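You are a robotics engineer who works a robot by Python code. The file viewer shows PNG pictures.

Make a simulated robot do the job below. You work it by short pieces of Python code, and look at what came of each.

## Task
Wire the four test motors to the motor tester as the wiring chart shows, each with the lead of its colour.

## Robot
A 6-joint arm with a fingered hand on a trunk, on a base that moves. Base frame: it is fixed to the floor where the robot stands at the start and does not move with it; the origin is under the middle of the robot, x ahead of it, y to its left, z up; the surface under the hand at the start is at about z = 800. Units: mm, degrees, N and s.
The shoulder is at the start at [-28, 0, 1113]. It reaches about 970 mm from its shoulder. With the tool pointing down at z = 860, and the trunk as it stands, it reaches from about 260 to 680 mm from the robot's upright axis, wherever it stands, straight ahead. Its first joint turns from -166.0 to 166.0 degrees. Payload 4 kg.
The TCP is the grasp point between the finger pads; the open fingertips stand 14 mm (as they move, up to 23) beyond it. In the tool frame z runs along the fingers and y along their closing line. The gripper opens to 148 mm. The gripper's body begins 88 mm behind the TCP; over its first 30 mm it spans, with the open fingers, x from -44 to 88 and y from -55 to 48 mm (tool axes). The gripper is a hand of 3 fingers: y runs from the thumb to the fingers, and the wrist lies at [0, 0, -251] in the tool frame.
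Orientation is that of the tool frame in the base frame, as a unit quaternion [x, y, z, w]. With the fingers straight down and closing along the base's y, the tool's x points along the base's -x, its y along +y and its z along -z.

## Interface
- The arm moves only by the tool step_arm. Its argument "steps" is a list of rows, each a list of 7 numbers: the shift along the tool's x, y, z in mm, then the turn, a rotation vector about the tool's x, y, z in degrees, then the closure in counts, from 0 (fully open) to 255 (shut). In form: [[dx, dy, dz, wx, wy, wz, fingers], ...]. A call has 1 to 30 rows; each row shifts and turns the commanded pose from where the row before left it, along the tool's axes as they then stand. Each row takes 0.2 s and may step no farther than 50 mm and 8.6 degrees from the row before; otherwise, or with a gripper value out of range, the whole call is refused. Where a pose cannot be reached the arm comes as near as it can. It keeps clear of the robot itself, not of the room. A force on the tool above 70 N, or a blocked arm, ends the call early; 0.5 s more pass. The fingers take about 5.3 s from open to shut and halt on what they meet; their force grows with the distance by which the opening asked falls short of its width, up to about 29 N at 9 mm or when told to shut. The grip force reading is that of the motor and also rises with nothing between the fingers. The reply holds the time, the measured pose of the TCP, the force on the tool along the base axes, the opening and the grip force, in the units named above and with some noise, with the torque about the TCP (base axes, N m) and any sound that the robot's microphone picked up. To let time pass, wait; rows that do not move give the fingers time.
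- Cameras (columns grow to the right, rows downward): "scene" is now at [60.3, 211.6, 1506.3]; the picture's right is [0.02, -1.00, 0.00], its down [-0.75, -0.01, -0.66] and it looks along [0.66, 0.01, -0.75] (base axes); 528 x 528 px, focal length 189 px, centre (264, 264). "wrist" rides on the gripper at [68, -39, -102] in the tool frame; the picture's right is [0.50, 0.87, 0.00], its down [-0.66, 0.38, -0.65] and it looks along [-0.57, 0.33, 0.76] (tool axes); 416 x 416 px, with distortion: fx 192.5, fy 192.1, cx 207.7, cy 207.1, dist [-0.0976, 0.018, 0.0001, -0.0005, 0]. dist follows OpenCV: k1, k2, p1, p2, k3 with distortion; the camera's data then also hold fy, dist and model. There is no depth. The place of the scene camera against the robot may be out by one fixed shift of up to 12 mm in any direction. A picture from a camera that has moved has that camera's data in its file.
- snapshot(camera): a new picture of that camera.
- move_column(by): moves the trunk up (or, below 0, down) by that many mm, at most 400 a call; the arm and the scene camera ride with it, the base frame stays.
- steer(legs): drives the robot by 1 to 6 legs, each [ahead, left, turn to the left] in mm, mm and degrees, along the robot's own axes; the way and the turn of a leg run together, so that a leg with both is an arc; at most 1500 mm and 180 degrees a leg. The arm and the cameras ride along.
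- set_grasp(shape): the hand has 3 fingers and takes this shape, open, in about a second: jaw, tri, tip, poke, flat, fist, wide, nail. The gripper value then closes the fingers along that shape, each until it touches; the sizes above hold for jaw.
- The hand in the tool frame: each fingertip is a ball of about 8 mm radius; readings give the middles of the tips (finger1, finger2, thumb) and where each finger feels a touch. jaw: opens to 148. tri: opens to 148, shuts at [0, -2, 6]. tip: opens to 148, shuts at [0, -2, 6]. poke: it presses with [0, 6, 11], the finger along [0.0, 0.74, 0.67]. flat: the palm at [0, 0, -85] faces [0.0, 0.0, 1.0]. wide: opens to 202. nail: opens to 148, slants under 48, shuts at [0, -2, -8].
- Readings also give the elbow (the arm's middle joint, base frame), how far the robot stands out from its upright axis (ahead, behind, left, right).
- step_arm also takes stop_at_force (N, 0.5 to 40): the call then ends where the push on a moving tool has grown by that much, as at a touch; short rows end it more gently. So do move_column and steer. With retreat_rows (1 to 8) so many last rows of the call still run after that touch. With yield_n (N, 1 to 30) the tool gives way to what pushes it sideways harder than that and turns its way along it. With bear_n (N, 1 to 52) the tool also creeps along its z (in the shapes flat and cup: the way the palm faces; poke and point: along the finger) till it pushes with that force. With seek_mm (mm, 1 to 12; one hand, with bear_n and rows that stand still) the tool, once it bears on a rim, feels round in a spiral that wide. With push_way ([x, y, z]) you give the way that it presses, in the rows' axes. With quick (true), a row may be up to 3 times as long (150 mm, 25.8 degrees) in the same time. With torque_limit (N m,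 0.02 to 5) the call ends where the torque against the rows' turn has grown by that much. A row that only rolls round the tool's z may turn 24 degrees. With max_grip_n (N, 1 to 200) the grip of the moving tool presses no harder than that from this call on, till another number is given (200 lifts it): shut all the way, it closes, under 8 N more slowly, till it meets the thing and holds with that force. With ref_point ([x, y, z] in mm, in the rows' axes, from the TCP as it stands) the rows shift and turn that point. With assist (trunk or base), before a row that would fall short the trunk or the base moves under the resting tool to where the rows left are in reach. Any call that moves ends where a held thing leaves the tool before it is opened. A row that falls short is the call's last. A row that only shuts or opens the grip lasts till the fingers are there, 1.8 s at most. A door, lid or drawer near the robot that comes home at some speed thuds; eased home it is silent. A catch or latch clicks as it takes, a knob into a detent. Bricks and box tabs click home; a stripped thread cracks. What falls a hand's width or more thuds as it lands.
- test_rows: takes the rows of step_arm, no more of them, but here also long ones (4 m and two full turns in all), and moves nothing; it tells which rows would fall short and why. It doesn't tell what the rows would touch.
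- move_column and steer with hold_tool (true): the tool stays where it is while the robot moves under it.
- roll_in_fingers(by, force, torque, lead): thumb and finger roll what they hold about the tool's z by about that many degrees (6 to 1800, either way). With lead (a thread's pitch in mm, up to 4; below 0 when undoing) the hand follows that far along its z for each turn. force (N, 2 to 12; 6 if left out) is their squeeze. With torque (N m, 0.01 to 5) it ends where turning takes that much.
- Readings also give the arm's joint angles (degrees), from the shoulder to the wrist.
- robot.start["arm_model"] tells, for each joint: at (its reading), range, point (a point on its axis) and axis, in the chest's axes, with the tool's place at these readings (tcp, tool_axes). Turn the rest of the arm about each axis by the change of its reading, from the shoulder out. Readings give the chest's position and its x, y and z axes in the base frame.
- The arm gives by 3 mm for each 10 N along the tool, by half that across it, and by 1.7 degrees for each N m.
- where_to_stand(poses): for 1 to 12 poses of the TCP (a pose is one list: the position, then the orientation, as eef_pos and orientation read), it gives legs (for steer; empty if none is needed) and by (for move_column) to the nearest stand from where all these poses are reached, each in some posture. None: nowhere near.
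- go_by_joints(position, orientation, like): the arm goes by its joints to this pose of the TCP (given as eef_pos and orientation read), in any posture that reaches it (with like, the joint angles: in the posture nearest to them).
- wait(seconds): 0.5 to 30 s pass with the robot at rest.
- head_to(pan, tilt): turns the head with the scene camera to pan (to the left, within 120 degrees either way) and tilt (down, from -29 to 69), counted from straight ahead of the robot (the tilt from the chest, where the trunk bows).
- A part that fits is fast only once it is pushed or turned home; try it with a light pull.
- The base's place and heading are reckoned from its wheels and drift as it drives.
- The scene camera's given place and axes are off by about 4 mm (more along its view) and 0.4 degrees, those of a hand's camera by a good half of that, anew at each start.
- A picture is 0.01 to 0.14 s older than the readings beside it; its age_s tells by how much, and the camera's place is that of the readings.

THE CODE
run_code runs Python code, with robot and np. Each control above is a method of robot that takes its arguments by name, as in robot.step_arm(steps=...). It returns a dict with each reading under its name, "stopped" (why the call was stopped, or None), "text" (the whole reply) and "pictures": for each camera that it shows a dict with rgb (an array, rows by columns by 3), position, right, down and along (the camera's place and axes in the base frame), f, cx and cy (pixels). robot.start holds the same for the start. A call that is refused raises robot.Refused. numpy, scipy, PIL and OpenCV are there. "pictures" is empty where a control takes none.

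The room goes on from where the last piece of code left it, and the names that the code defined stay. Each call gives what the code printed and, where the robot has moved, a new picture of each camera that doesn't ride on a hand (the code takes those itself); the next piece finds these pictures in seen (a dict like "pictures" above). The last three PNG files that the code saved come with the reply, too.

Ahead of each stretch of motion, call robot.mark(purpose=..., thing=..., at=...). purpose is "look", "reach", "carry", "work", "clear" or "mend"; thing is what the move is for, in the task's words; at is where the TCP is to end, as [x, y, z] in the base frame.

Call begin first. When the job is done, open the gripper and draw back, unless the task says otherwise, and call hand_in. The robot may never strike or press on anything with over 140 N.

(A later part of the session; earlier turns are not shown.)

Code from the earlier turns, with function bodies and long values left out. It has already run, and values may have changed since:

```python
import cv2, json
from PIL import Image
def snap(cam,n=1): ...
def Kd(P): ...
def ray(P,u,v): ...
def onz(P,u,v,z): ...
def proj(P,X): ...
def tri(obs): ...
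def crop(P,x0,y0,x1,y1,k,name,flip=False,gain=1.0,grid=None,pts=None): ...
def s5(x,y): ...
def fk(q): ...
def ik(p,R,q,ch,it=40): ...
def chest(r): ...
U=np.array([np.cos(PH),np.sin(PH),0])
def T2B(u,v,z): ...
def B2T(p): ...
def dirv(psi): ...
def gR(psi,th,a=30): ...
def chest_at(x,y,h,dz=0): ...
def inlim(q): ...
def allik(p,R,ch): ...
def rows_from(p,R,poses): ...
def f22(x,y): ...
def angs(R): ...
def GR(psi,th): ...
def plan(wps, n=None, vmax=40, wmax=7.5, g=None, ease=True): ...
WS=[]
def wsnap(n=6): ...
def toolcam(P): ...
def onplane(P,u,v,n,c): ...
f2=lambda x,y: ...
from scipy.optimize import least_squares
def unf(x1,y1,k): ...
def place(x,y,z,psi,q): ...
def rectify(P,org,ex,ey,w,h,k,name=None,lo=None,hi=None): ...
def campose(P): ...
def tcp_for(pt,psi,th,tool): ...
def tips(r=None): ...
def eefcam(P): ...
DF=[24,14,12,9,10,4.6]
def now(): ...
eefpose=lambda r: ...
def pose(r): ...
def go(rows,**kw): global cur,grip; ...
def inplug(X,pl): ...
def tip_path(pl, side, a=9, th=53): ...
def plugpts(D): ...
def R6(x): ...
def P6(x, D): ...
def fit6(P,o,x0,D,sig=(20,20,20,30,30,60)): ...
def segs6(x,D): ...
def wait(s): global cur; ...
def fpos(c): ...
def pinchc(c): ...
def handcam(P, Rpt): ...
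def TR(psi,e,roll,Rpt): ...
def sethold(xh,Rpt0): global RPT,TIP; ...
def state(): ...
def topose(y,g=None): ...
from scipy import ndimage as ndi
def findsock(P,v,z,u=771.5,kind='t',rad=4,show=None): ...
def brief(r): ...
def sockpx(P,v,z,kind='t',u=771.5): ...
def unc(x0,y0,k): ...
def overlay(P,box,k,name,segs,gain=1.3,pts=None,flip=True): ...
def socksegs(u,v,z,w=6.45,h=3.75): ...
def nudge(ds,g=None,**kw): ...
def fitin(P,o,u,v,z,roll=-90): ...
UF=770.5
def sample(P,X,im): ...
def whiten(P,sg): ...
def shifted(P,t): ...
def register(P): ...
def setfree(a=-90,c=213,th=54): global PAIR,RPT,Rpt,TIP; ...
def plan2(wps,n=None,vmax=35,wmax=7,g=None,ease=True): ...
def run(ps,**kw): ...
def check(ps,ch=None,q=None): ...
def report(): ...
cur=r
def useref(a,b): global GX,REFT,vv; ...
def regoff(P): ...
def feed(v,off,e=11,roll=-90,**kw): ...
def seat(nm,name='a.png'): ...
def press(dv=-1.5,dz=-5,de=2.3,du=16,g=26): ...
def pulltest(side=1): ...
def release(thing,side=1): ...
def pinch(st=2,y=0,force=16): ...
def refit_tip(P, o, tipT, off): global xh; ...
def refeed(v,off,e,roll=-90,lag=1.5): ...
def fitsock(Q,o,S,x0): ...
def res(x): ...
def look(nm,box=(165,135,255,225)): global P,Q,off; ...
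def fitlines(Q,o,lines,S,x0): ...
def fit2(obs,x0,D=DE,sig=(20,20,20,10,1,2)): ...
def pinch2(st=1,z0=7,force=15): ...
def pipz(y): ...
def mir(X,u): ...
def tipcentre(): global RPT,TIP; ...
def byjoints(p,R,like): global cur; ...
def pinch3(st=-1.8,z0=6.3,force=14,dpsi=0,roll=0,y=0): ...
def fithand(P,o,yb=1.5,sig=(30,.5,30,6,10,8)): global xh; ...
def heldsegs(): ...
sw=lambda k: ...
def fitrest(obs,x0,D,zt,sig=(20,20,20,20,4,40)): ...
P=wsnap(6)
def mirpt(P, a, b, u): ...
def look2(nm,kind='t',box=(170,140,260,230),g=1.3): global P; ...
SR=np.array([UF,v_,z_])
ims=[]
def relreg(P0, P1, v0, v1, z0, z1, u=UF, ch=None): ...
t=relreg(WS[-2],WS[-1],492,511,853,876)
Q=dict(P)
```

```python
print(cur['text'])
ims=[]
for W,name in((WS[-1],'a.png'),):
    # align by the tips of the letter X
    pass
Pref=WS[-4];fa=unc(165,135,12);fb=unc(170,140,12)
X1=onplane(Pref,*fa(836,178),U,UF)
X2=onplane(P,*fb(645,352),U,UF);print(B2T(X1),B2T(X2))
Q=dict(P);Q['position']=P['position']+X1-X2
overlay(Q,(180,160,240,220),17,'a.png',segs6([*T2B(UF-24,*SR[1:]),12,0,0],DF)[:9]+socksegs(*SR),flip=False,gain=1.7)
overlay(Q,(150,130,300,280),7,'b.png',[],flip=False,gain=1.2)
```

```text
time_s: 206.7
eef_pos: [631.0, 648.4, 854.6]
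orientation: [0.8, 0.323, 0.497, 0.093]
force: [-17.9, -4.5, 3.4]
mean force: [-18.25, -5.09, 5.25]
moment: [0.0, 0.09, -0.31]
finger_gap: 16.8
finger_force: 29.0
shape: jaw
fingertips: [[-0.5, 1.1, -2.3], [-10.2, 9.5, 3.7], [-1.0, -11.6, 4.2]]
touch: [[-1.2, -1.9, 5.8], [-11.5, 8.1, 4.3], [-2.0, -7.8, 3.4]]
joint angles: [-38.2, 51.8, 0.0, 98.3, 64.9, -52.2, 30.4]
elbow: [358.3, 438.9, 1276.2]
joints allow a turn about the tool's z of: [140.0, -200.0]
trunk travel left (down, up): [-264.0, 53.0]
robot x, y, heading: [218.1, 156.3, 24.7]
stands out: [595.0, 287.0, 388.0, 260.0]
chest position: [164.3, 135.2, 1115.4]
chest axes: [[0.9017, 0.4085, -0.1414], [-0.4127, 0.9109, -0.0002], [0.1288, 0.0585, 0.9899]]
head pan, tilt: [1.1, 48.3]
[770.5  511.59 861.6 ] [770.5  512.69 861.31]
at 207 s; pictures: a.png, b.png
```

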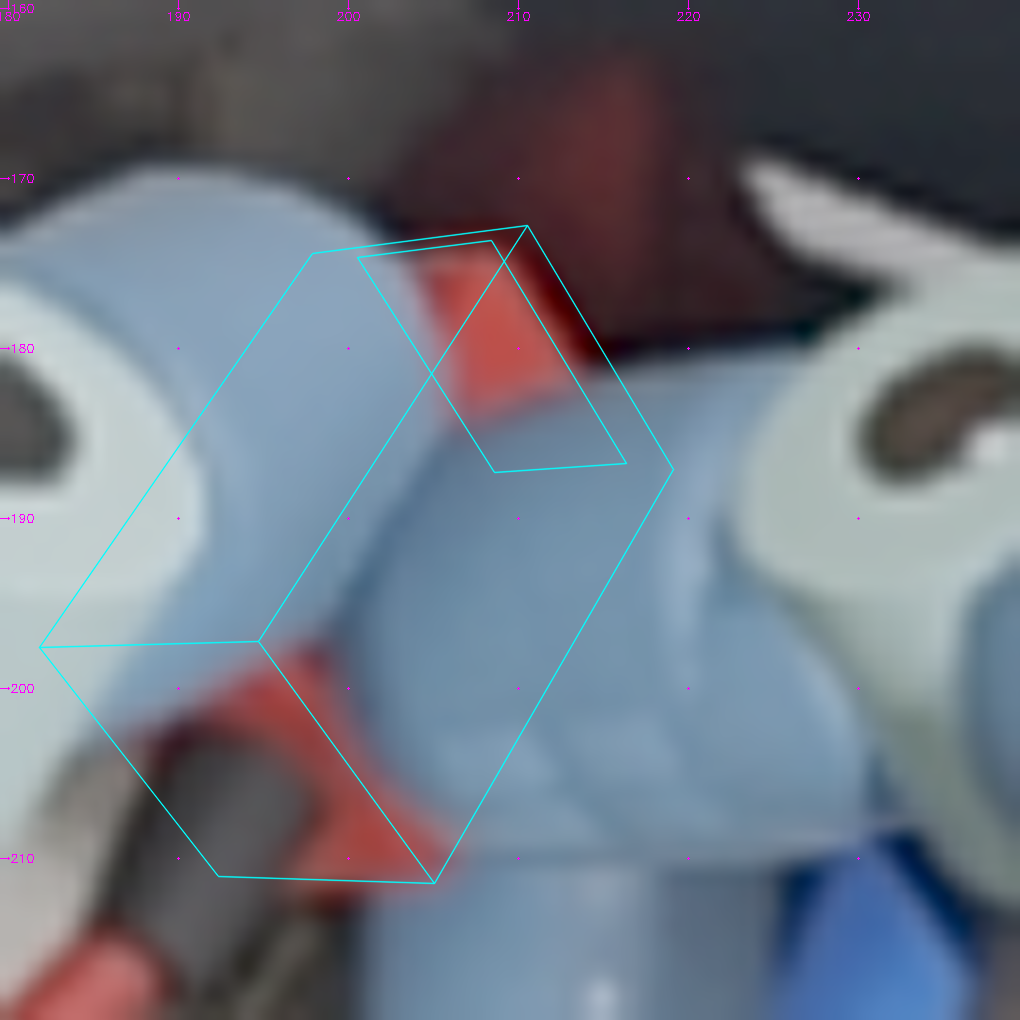

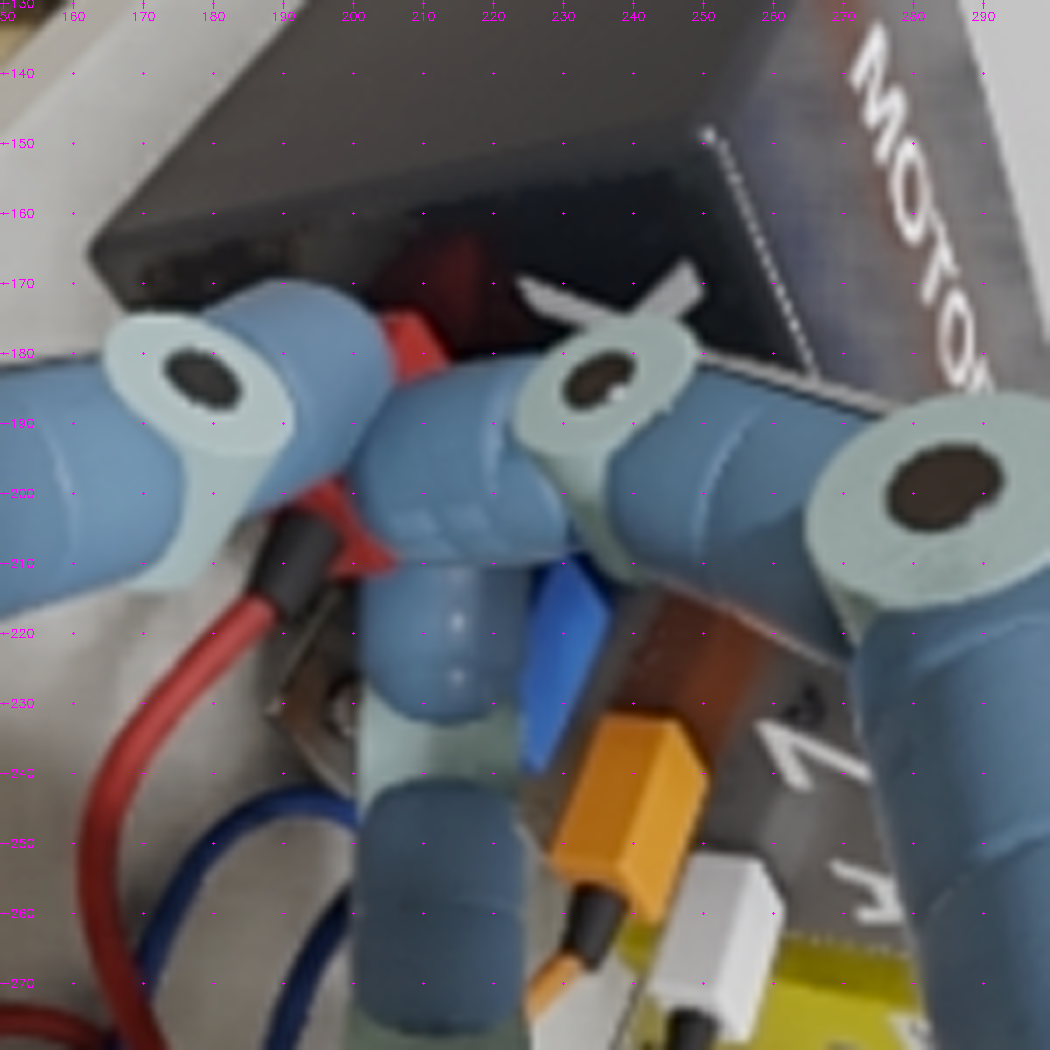

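```python
tipcentre()
r=nudge([(.8,.2,-.2,-2,0,-1.5),(2.2,.4,-.4,-4,0,-3),(4,.5,-.6,-5,0,-4),(5,.5,-.6,-5,0,-4),(5,.5,-.6,-5,0,-4),(5,.5,-.6,-5,0,-4)]);look2('X')
```

```text
t 208.3 state [761.3  508.07 845.     8.43  -6.79  -5.89] F [-10.65   7.61   4.73] M [0.08 0.09 0.07] gap 2.7 29.1 stop None ['heard: snap']
tips [[-32.4, 10.2, -0.4], [-10.1, 7.7, 16.0], [-9.8, 12.0, 4.2]] [[-14.9, -10.2, -15.9], [5.6, 4.5, -4.2], [-0.2, -5.2, 1.2]] [[-13.8, -6.4, -9.8], None, [-1.1, -2.3, 5.4]]
at 208 s; pictures: scene, a.png
```

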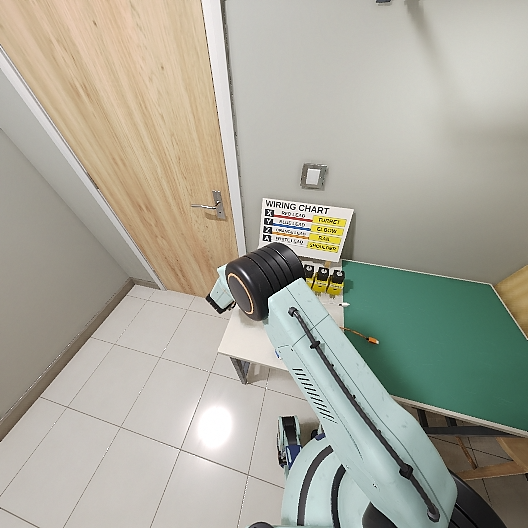

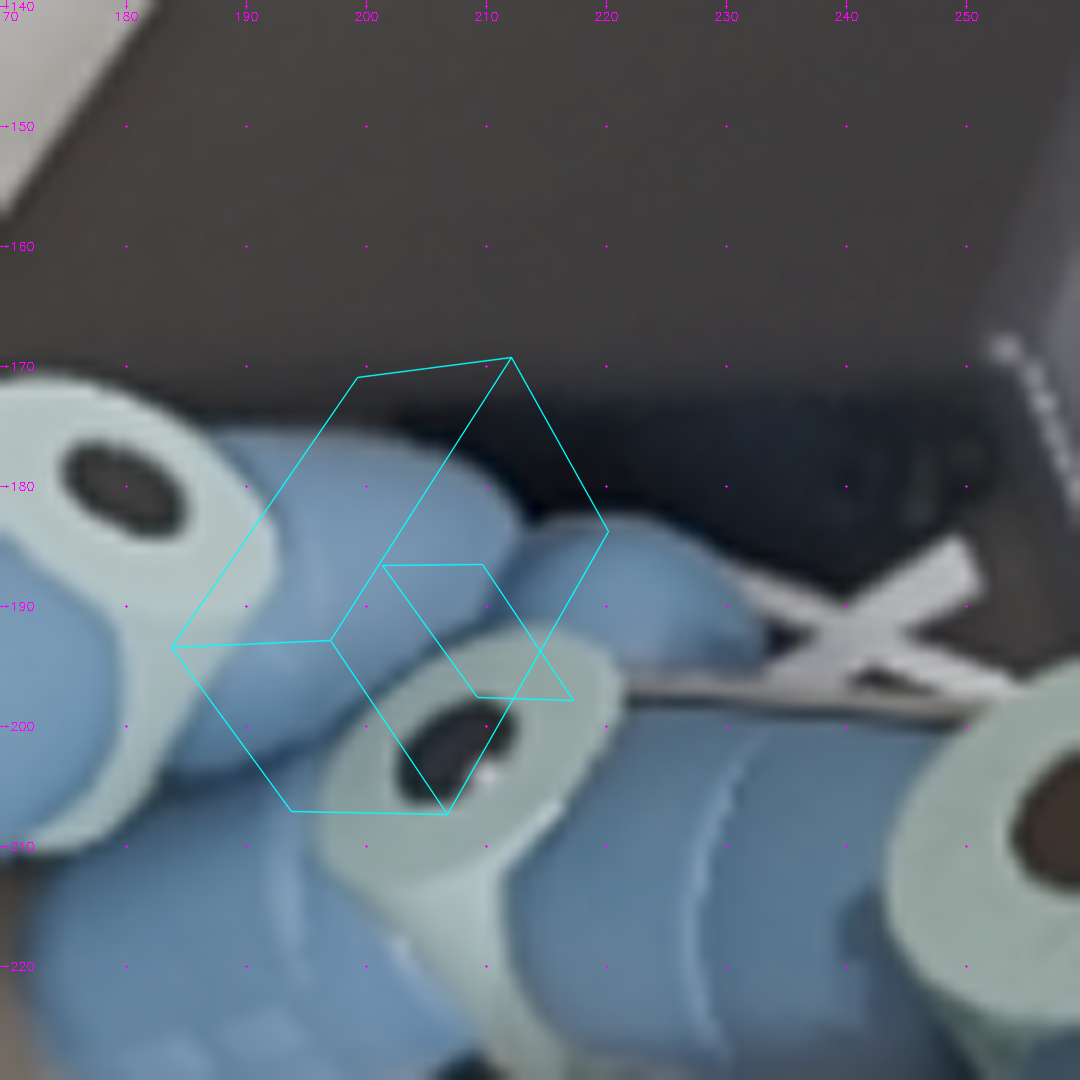

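```python
robot.mark(purpose='clear',thing='red lead plug',at=(pose(cur)[0]+T2B(-22,0,16)).tolist())
s=state()
ps=[topose(s+np.r_[d,0,0,0],g) for d,g in[((-4,1.5,1.5),255),((-10,3,5),245),((-17,3,10),232),((-23,3,15),220),((-26,3,18),210),((-26,3,18),210)]]
run(ps,max_grip_n=8)
P=wsnap(6)
overlay(P,(160,130,280,250),9,'a.png',segs6([*T2B(UF-24,*SR[1:]),12,0,0],DF)[:9]+segs6([*T2B(UF-24,SR[1]-36,SR[2]),12,0,0],DF)[:9],flip=False,gain=1.2)
overlay(P,(0,0,416,416),2.5,'b.png',[],flip=False,gain=1.1)
print([(B2T(t)-SR).round(1).tolist() for t in tips()])
```

```text
t 210.0 state [741.57 504.42 860.95   8.29  -6.81  -6.06] F [-0.18 -0.37 -0.5 ] M [-0.01 -0.05 -0.01] gap 52.4 0.1 stop None []
[[-14.2, 5.1, 38.4], [-29.8, -14.2, 13.6], [-33.3, 43.5, -4.5]]
at 211 s; pictures: scene, a.png, b.png
```

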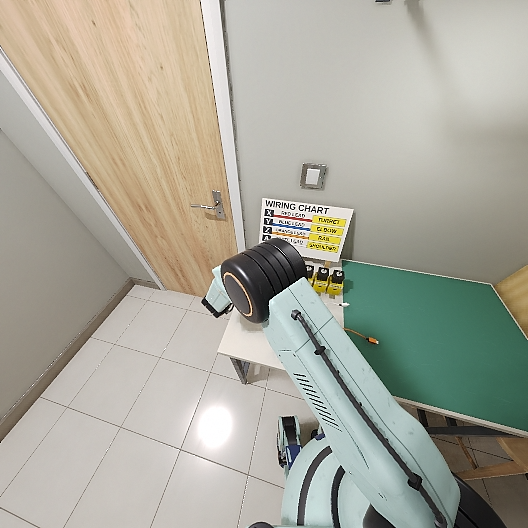

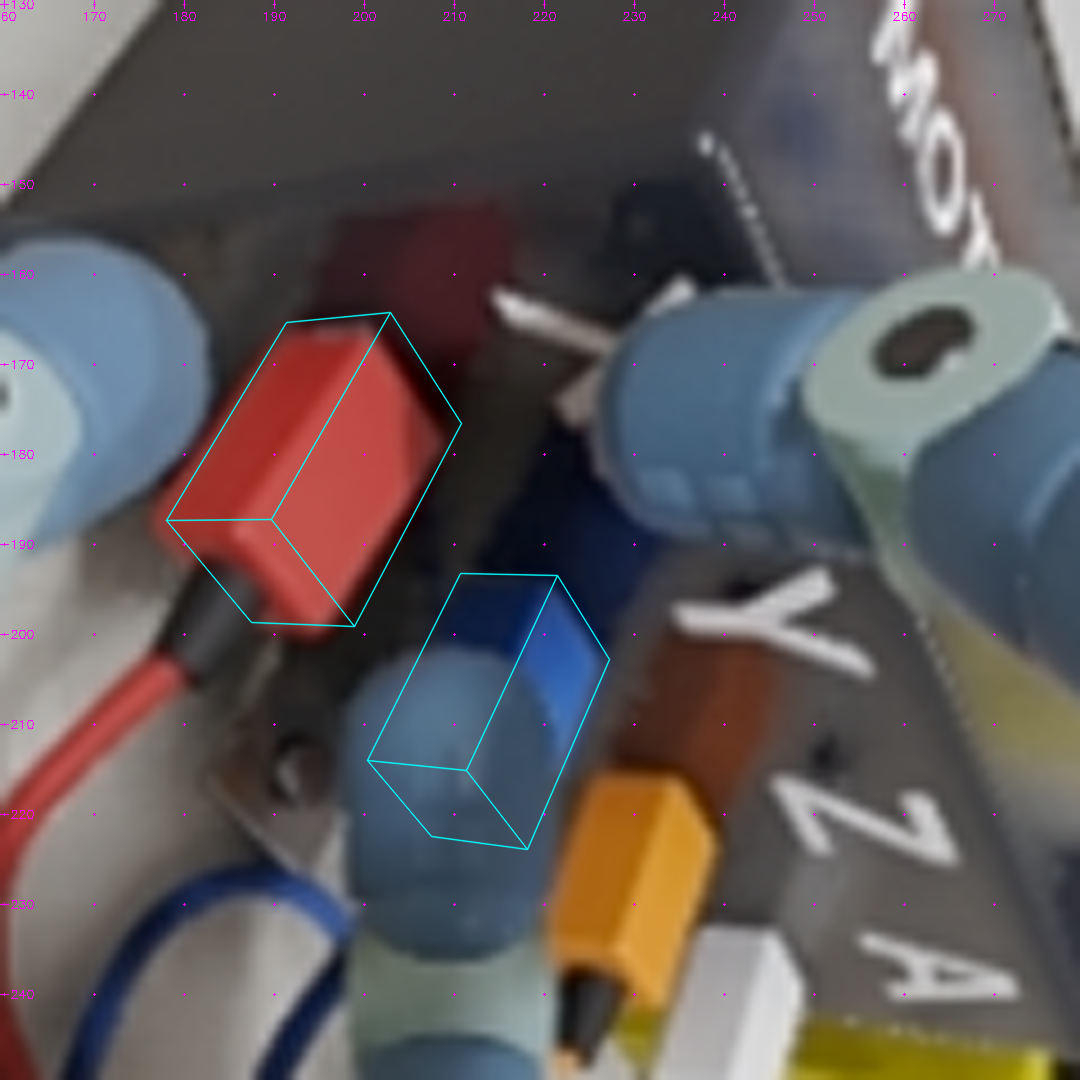

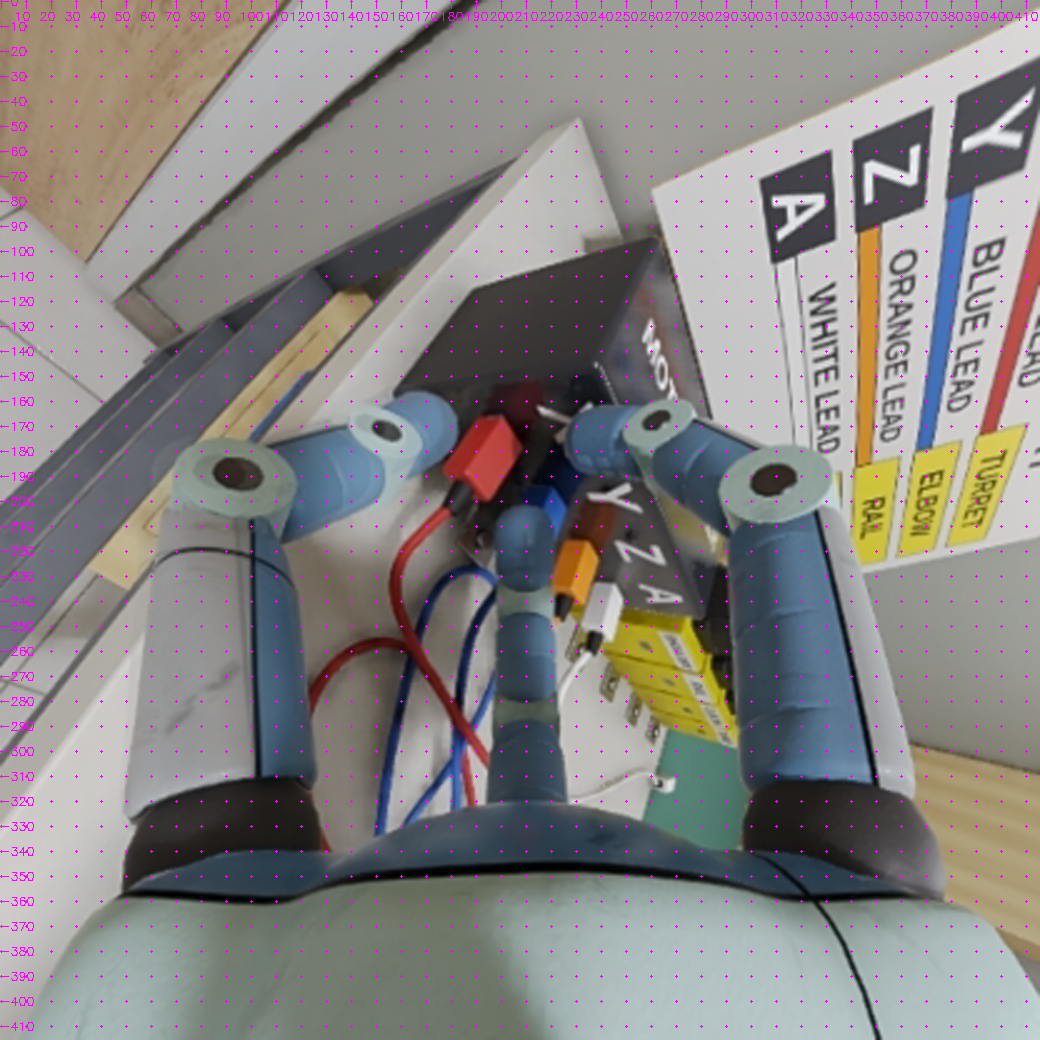

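```python
P=wsnap(10)
sg=[]
for k in range(4): sg+=segs6([*T2B(UF-24,SR[1]-36*k,SR[2]),12,0,0],DF)[:9]
overlay(P,(170,155,260,265),10,'a.png',sg,flip=False,gain=1.5)
crop(P,170,155,220,210,19,'b.png',gain=1.6)
```

```text
at 211 s; pictures: a.png, b.png
```

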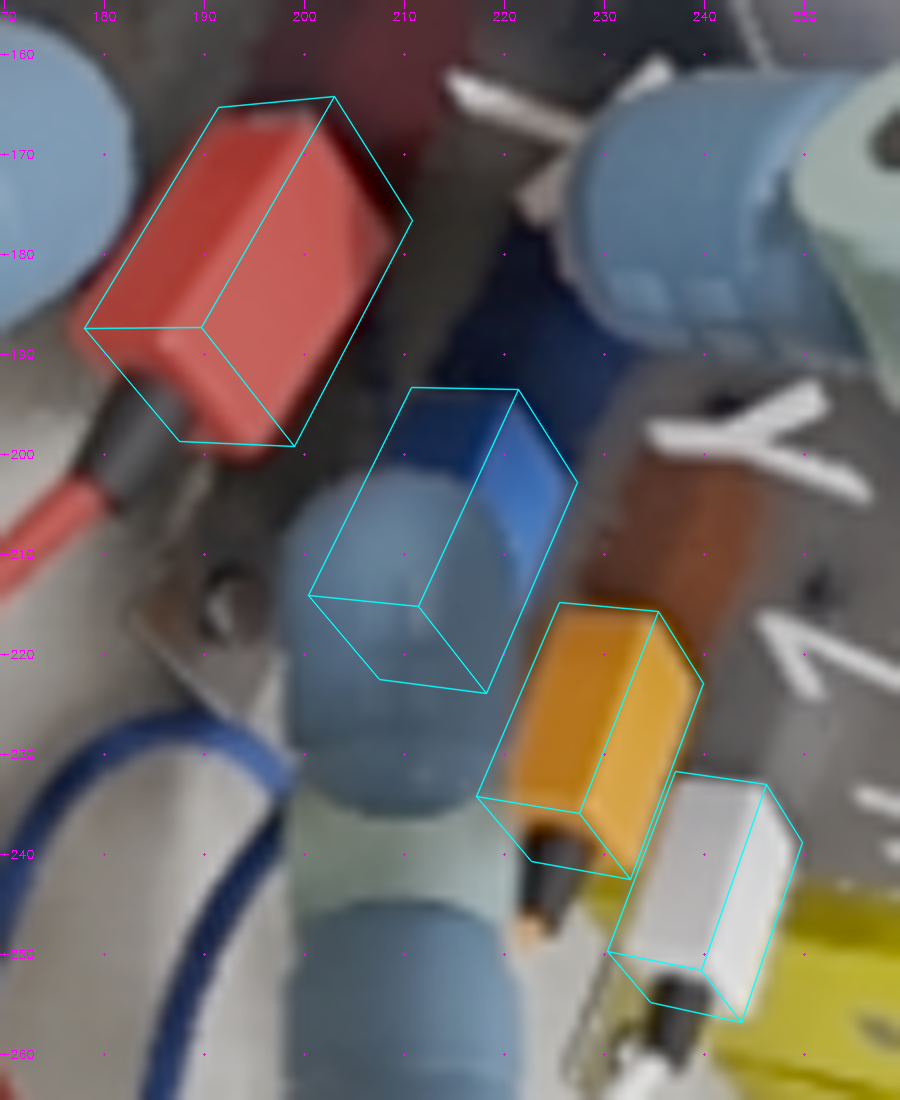

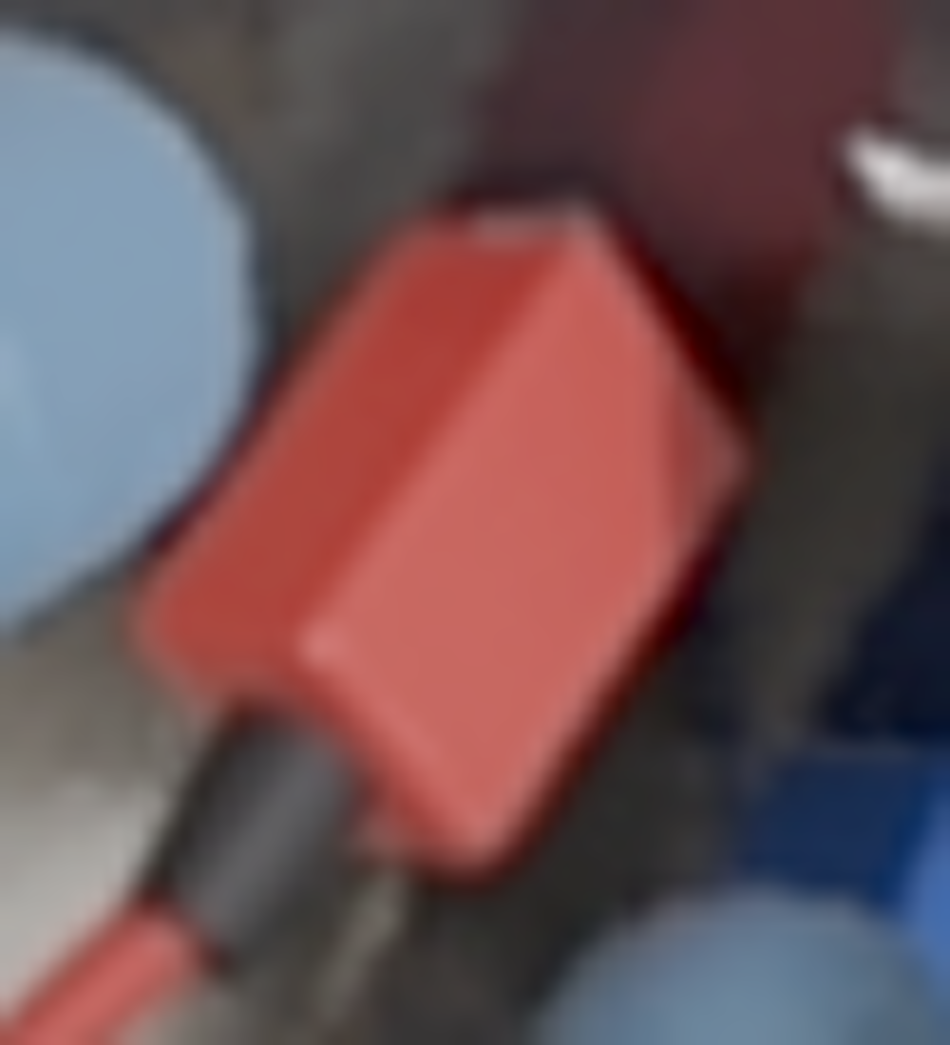

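```python
setfree(30,248);s=state();print(s[:3]-SR,s)
tg=np.r_[SR+[-35,-.5,4.5],11,-15,-2]
robot.mark(purpose='mend',thing='red lead plug in tester socket X (press fully home)',at=topose(tg+[6,0,2,0,0,0])[0].tolist())
d=tg-s
ps=[topose(s+d*np.array([a,a,b,a,a,a]),g) for a,b,g in[(.3,0,222),(.6,.05,234),(.9,.2,246),(1,.45,248),(1,.75,248),(1,1,248)]]
check(ps);run(ps,max_grip_n=5)
P=wsnap(6);overlay(P,(160,130,280,250),9,'a.png',sg,flip=False,gain=1.2)
print([(B2T(t)-SR).round(1).tolist() for t in tips()],cur['fingertips'],cur.get('touch'))
```

```text
[-27.     3.35  16.42] [743.5  506.1  860.17   8.29  -6.81  -6.06]
n 6 qmin [-42.  52.  97.  63. -64.  26.] qmax [-42.  55. 100.  73. -58.  37.] dq 5.0 step 3.6 2.94
t 212.3 state [734.33 503.95 849.08  11.15 -15.17  -1.95] F [-0.59  0.12 -0.6 ] M [-0.02  0.01  0.  ] gap 2.8 0.1 stop None []
[[-30.8, 1.9, 18.8], [-36.9, -7.4, 6.4], [-36.1, 9.4, 5.4]] [[8.4, 4.4, 6.0], [-8.2, 5.3, 5.0], [0.0, -9.5, 5.6]] None
at 212 s; pictures: scene, a.png
```

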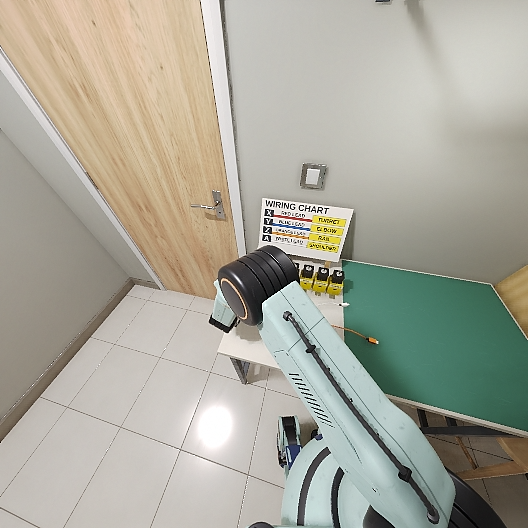

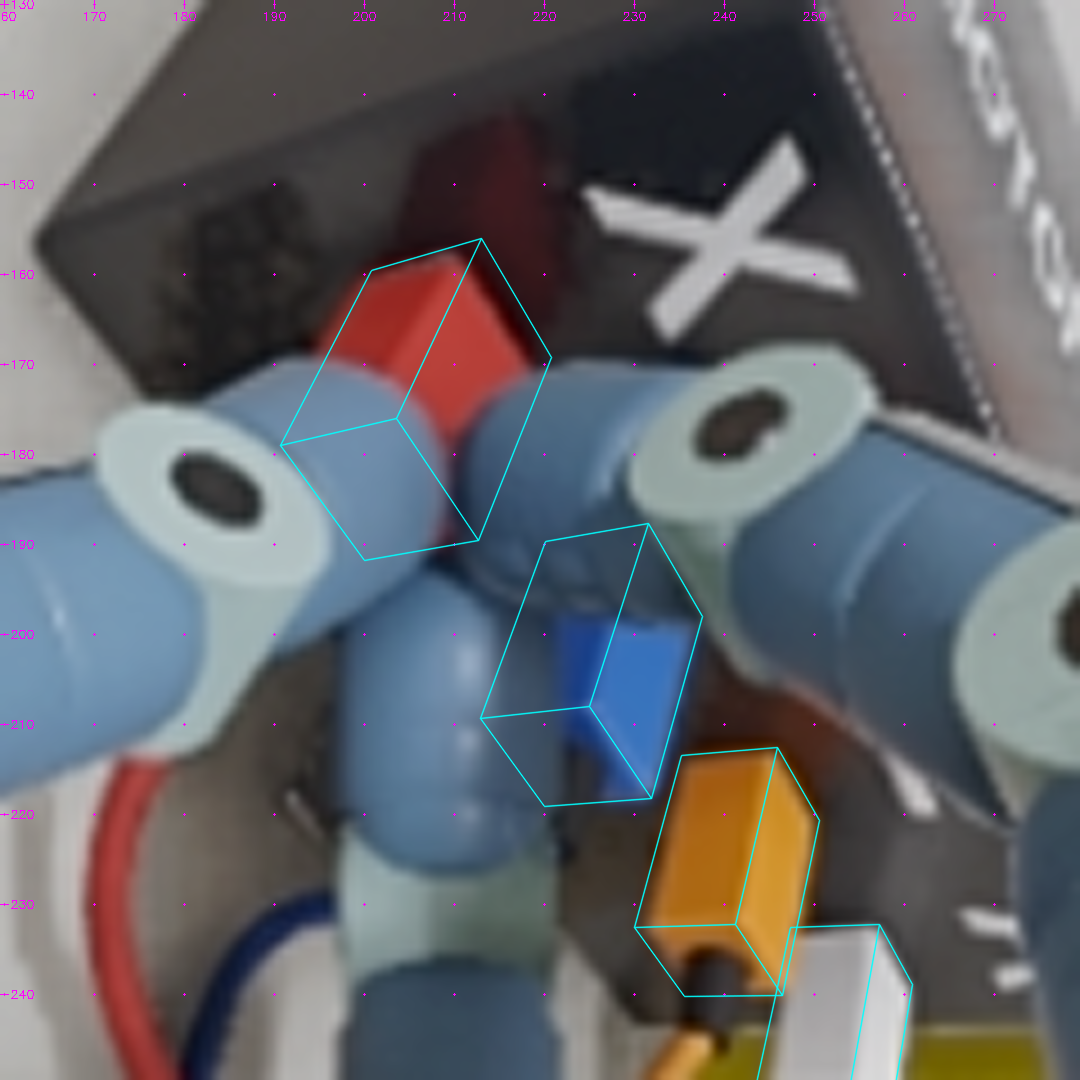

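```python
r=nudge([(1.2,-1,-2.2),(3.2,-1.5,-3.5),(6,-1.5,-3.5),(9,-1.5,-2.5),(12,-1.5,-1.3),(14.5,-1.5,-.3),(14.5,-1.5,-.3),(14.5,-1.5,-.3)])
P=wsnap(6);overlay(P,(160,130,280,250),9,'a.png',sg,flip=False,gain=1.2)
print([(B2T(t)-SR).round(1).tolist() for t in tips()],cur['fingertips'],cur.get('touch'))
```

```text
t 214.3 state [740.24 502.37 850.59  11.   -14.76  -2.03] F [-20.19  -2.28   1.8 ] M [-0.07  0.17 -0.09] gap 3.5 0.0 stop None []
[[-24.8, 0.3, 20.3], [-31.6, -6.9, 7.7], [-30.1, 7.9, 6.9]] [[8.4, 4.4, 6.0], [-7.5, 3.3, 4.5], [0.0, -9.5, 5.6]] [None, [-6.4, 0.8, 14.1], [-2.9, -9.8, 13.8]]
at 214 s; pictures: scene, a.png
```

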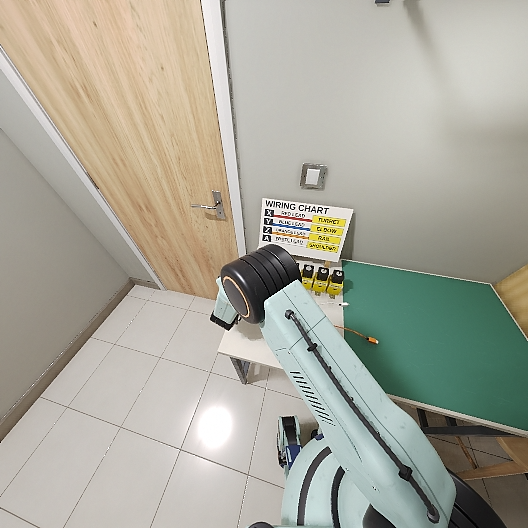

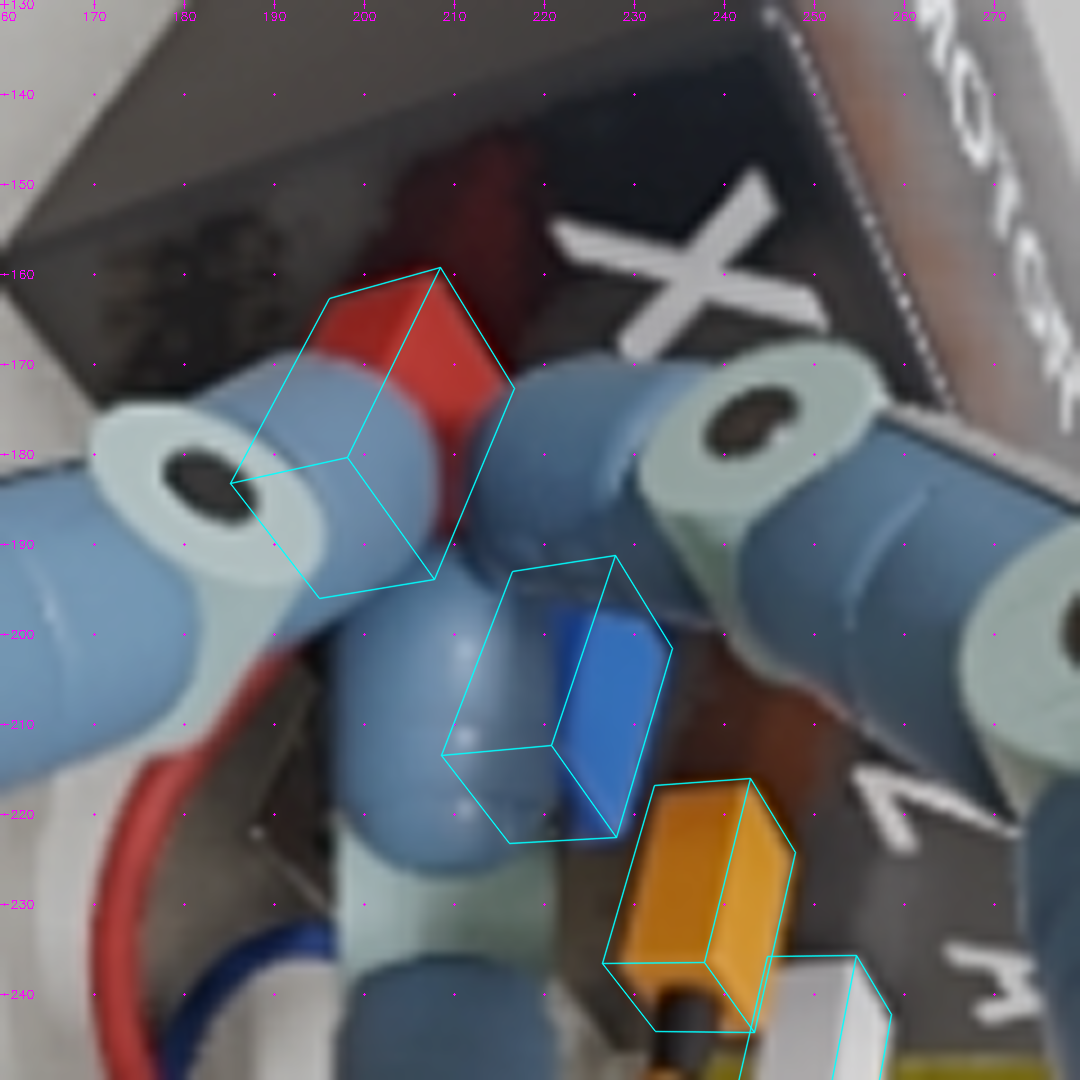

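```python
r=nudge([(2,.3,-.5),(3.8,.5,-1),(3.8,.5,-1),(3.8,.5,-1)])
robot.mark(purpose='clear',thing='red lead plug',at=(pose(cur)[0]+T2B(-12,0,18)).tolist())
s=state()
run([topose(s+np.r_[d,0,0,0],g) for d,g in[((-6,0,1),248),((-13,0,4),248),((-18,0,12),236),((-20,0,20),224),((-21,0,24),213)]])
P=wsnap(8);overlay(P,(150,130,270,250),9,'a.png',sg,flip=False,gain=1.2)
Sc=snap('scene',8);crop(Sc,210,240,400,390,6,'c.png',grid=10)
```

```text
t 215.6 state [740.35 502.61 850.21  10.98 -14.67  -2.08] F [-28.13  -2.14   4.78] M [-0.04  0.22 -0.13] gap 3.8 0.0 stop None []
t 217.1 state [732.81 502.19 871.2   11.04 -15.16  -1.97] F [0.73 0.05 0.1 ] M [-0.01  0.01 -0.01] gap 23.8 0.1 stop None []
at 217 s; pictures: scene, a.png, c.png
```

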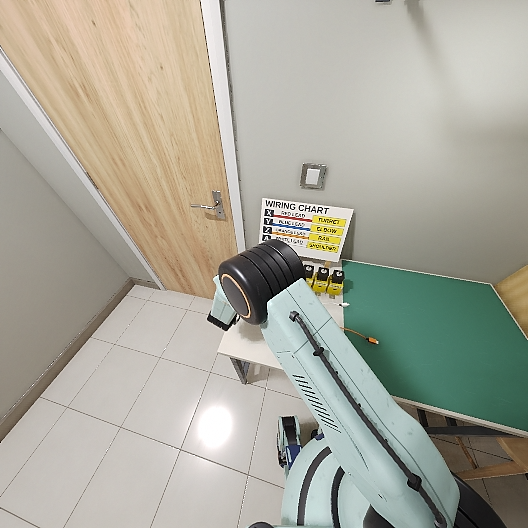

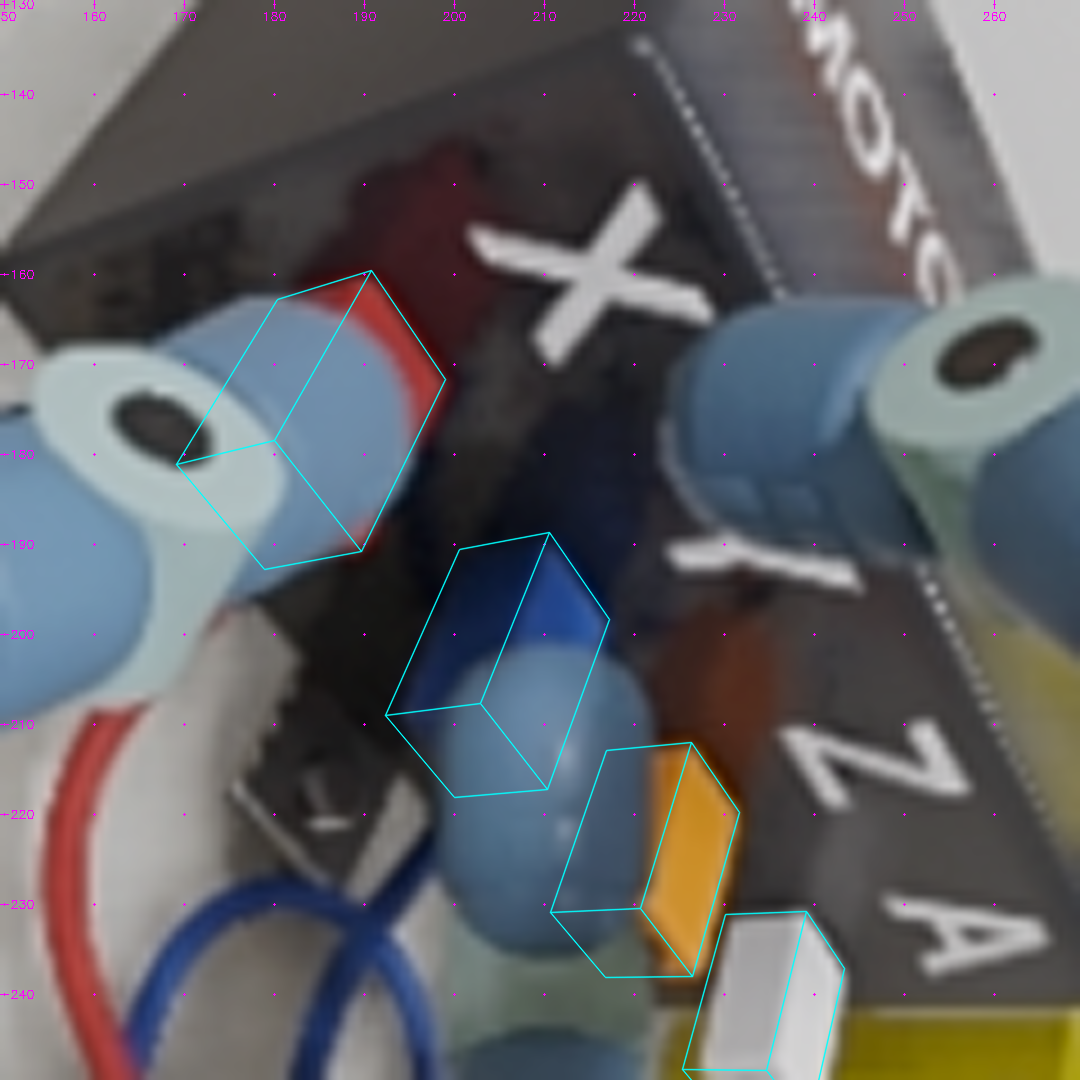

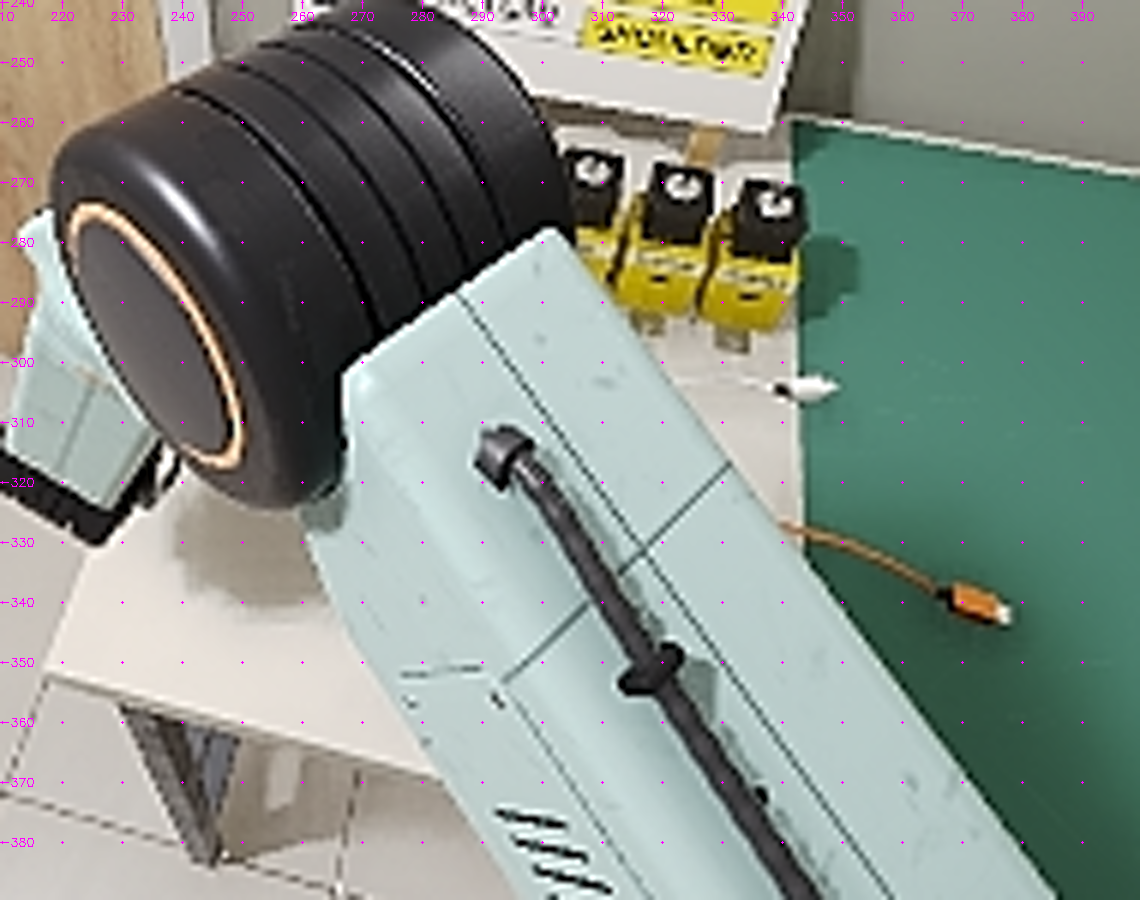

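```python
print([(i,w['r']['time_s']) for i,w in enumerate(WS)][69:])
crop(WS[69],255,95,355,195,10,'a.png',gain=1.6,grid=10)
W=[w for w in WS if w['r']['time_s']==190.1][0]
crop(W,215,255,315,355,10,'b.png',gain=1.6,grid=10)
crop(Sc,280,250,360,320,13,'c.png',gain=1.3,grid=10)
```

```text
[(69, 153.3), (70, 159.3), (71, 160.1), (72, 162.2), (73, 168.4), (74, 170.2), (75, 171.5), (76, 173.4), (77, 176.4), (78, 178.3), (79, 182.4), (80, 184.3), (81, 190.1), (82, 191.7), (83, 193.6), (84, 194.7), (85, 196.6), (86, 198.4), (87, 201.7), (88, 203.6), (89, 204.9), (90, 206.7), (91, 208.3), (92, 210.0), (93, 210.0), (94, 212.3), (95, 214.3), (96, 217.1)]
at 217 s; pictures: a.png, b.png, c.png
```

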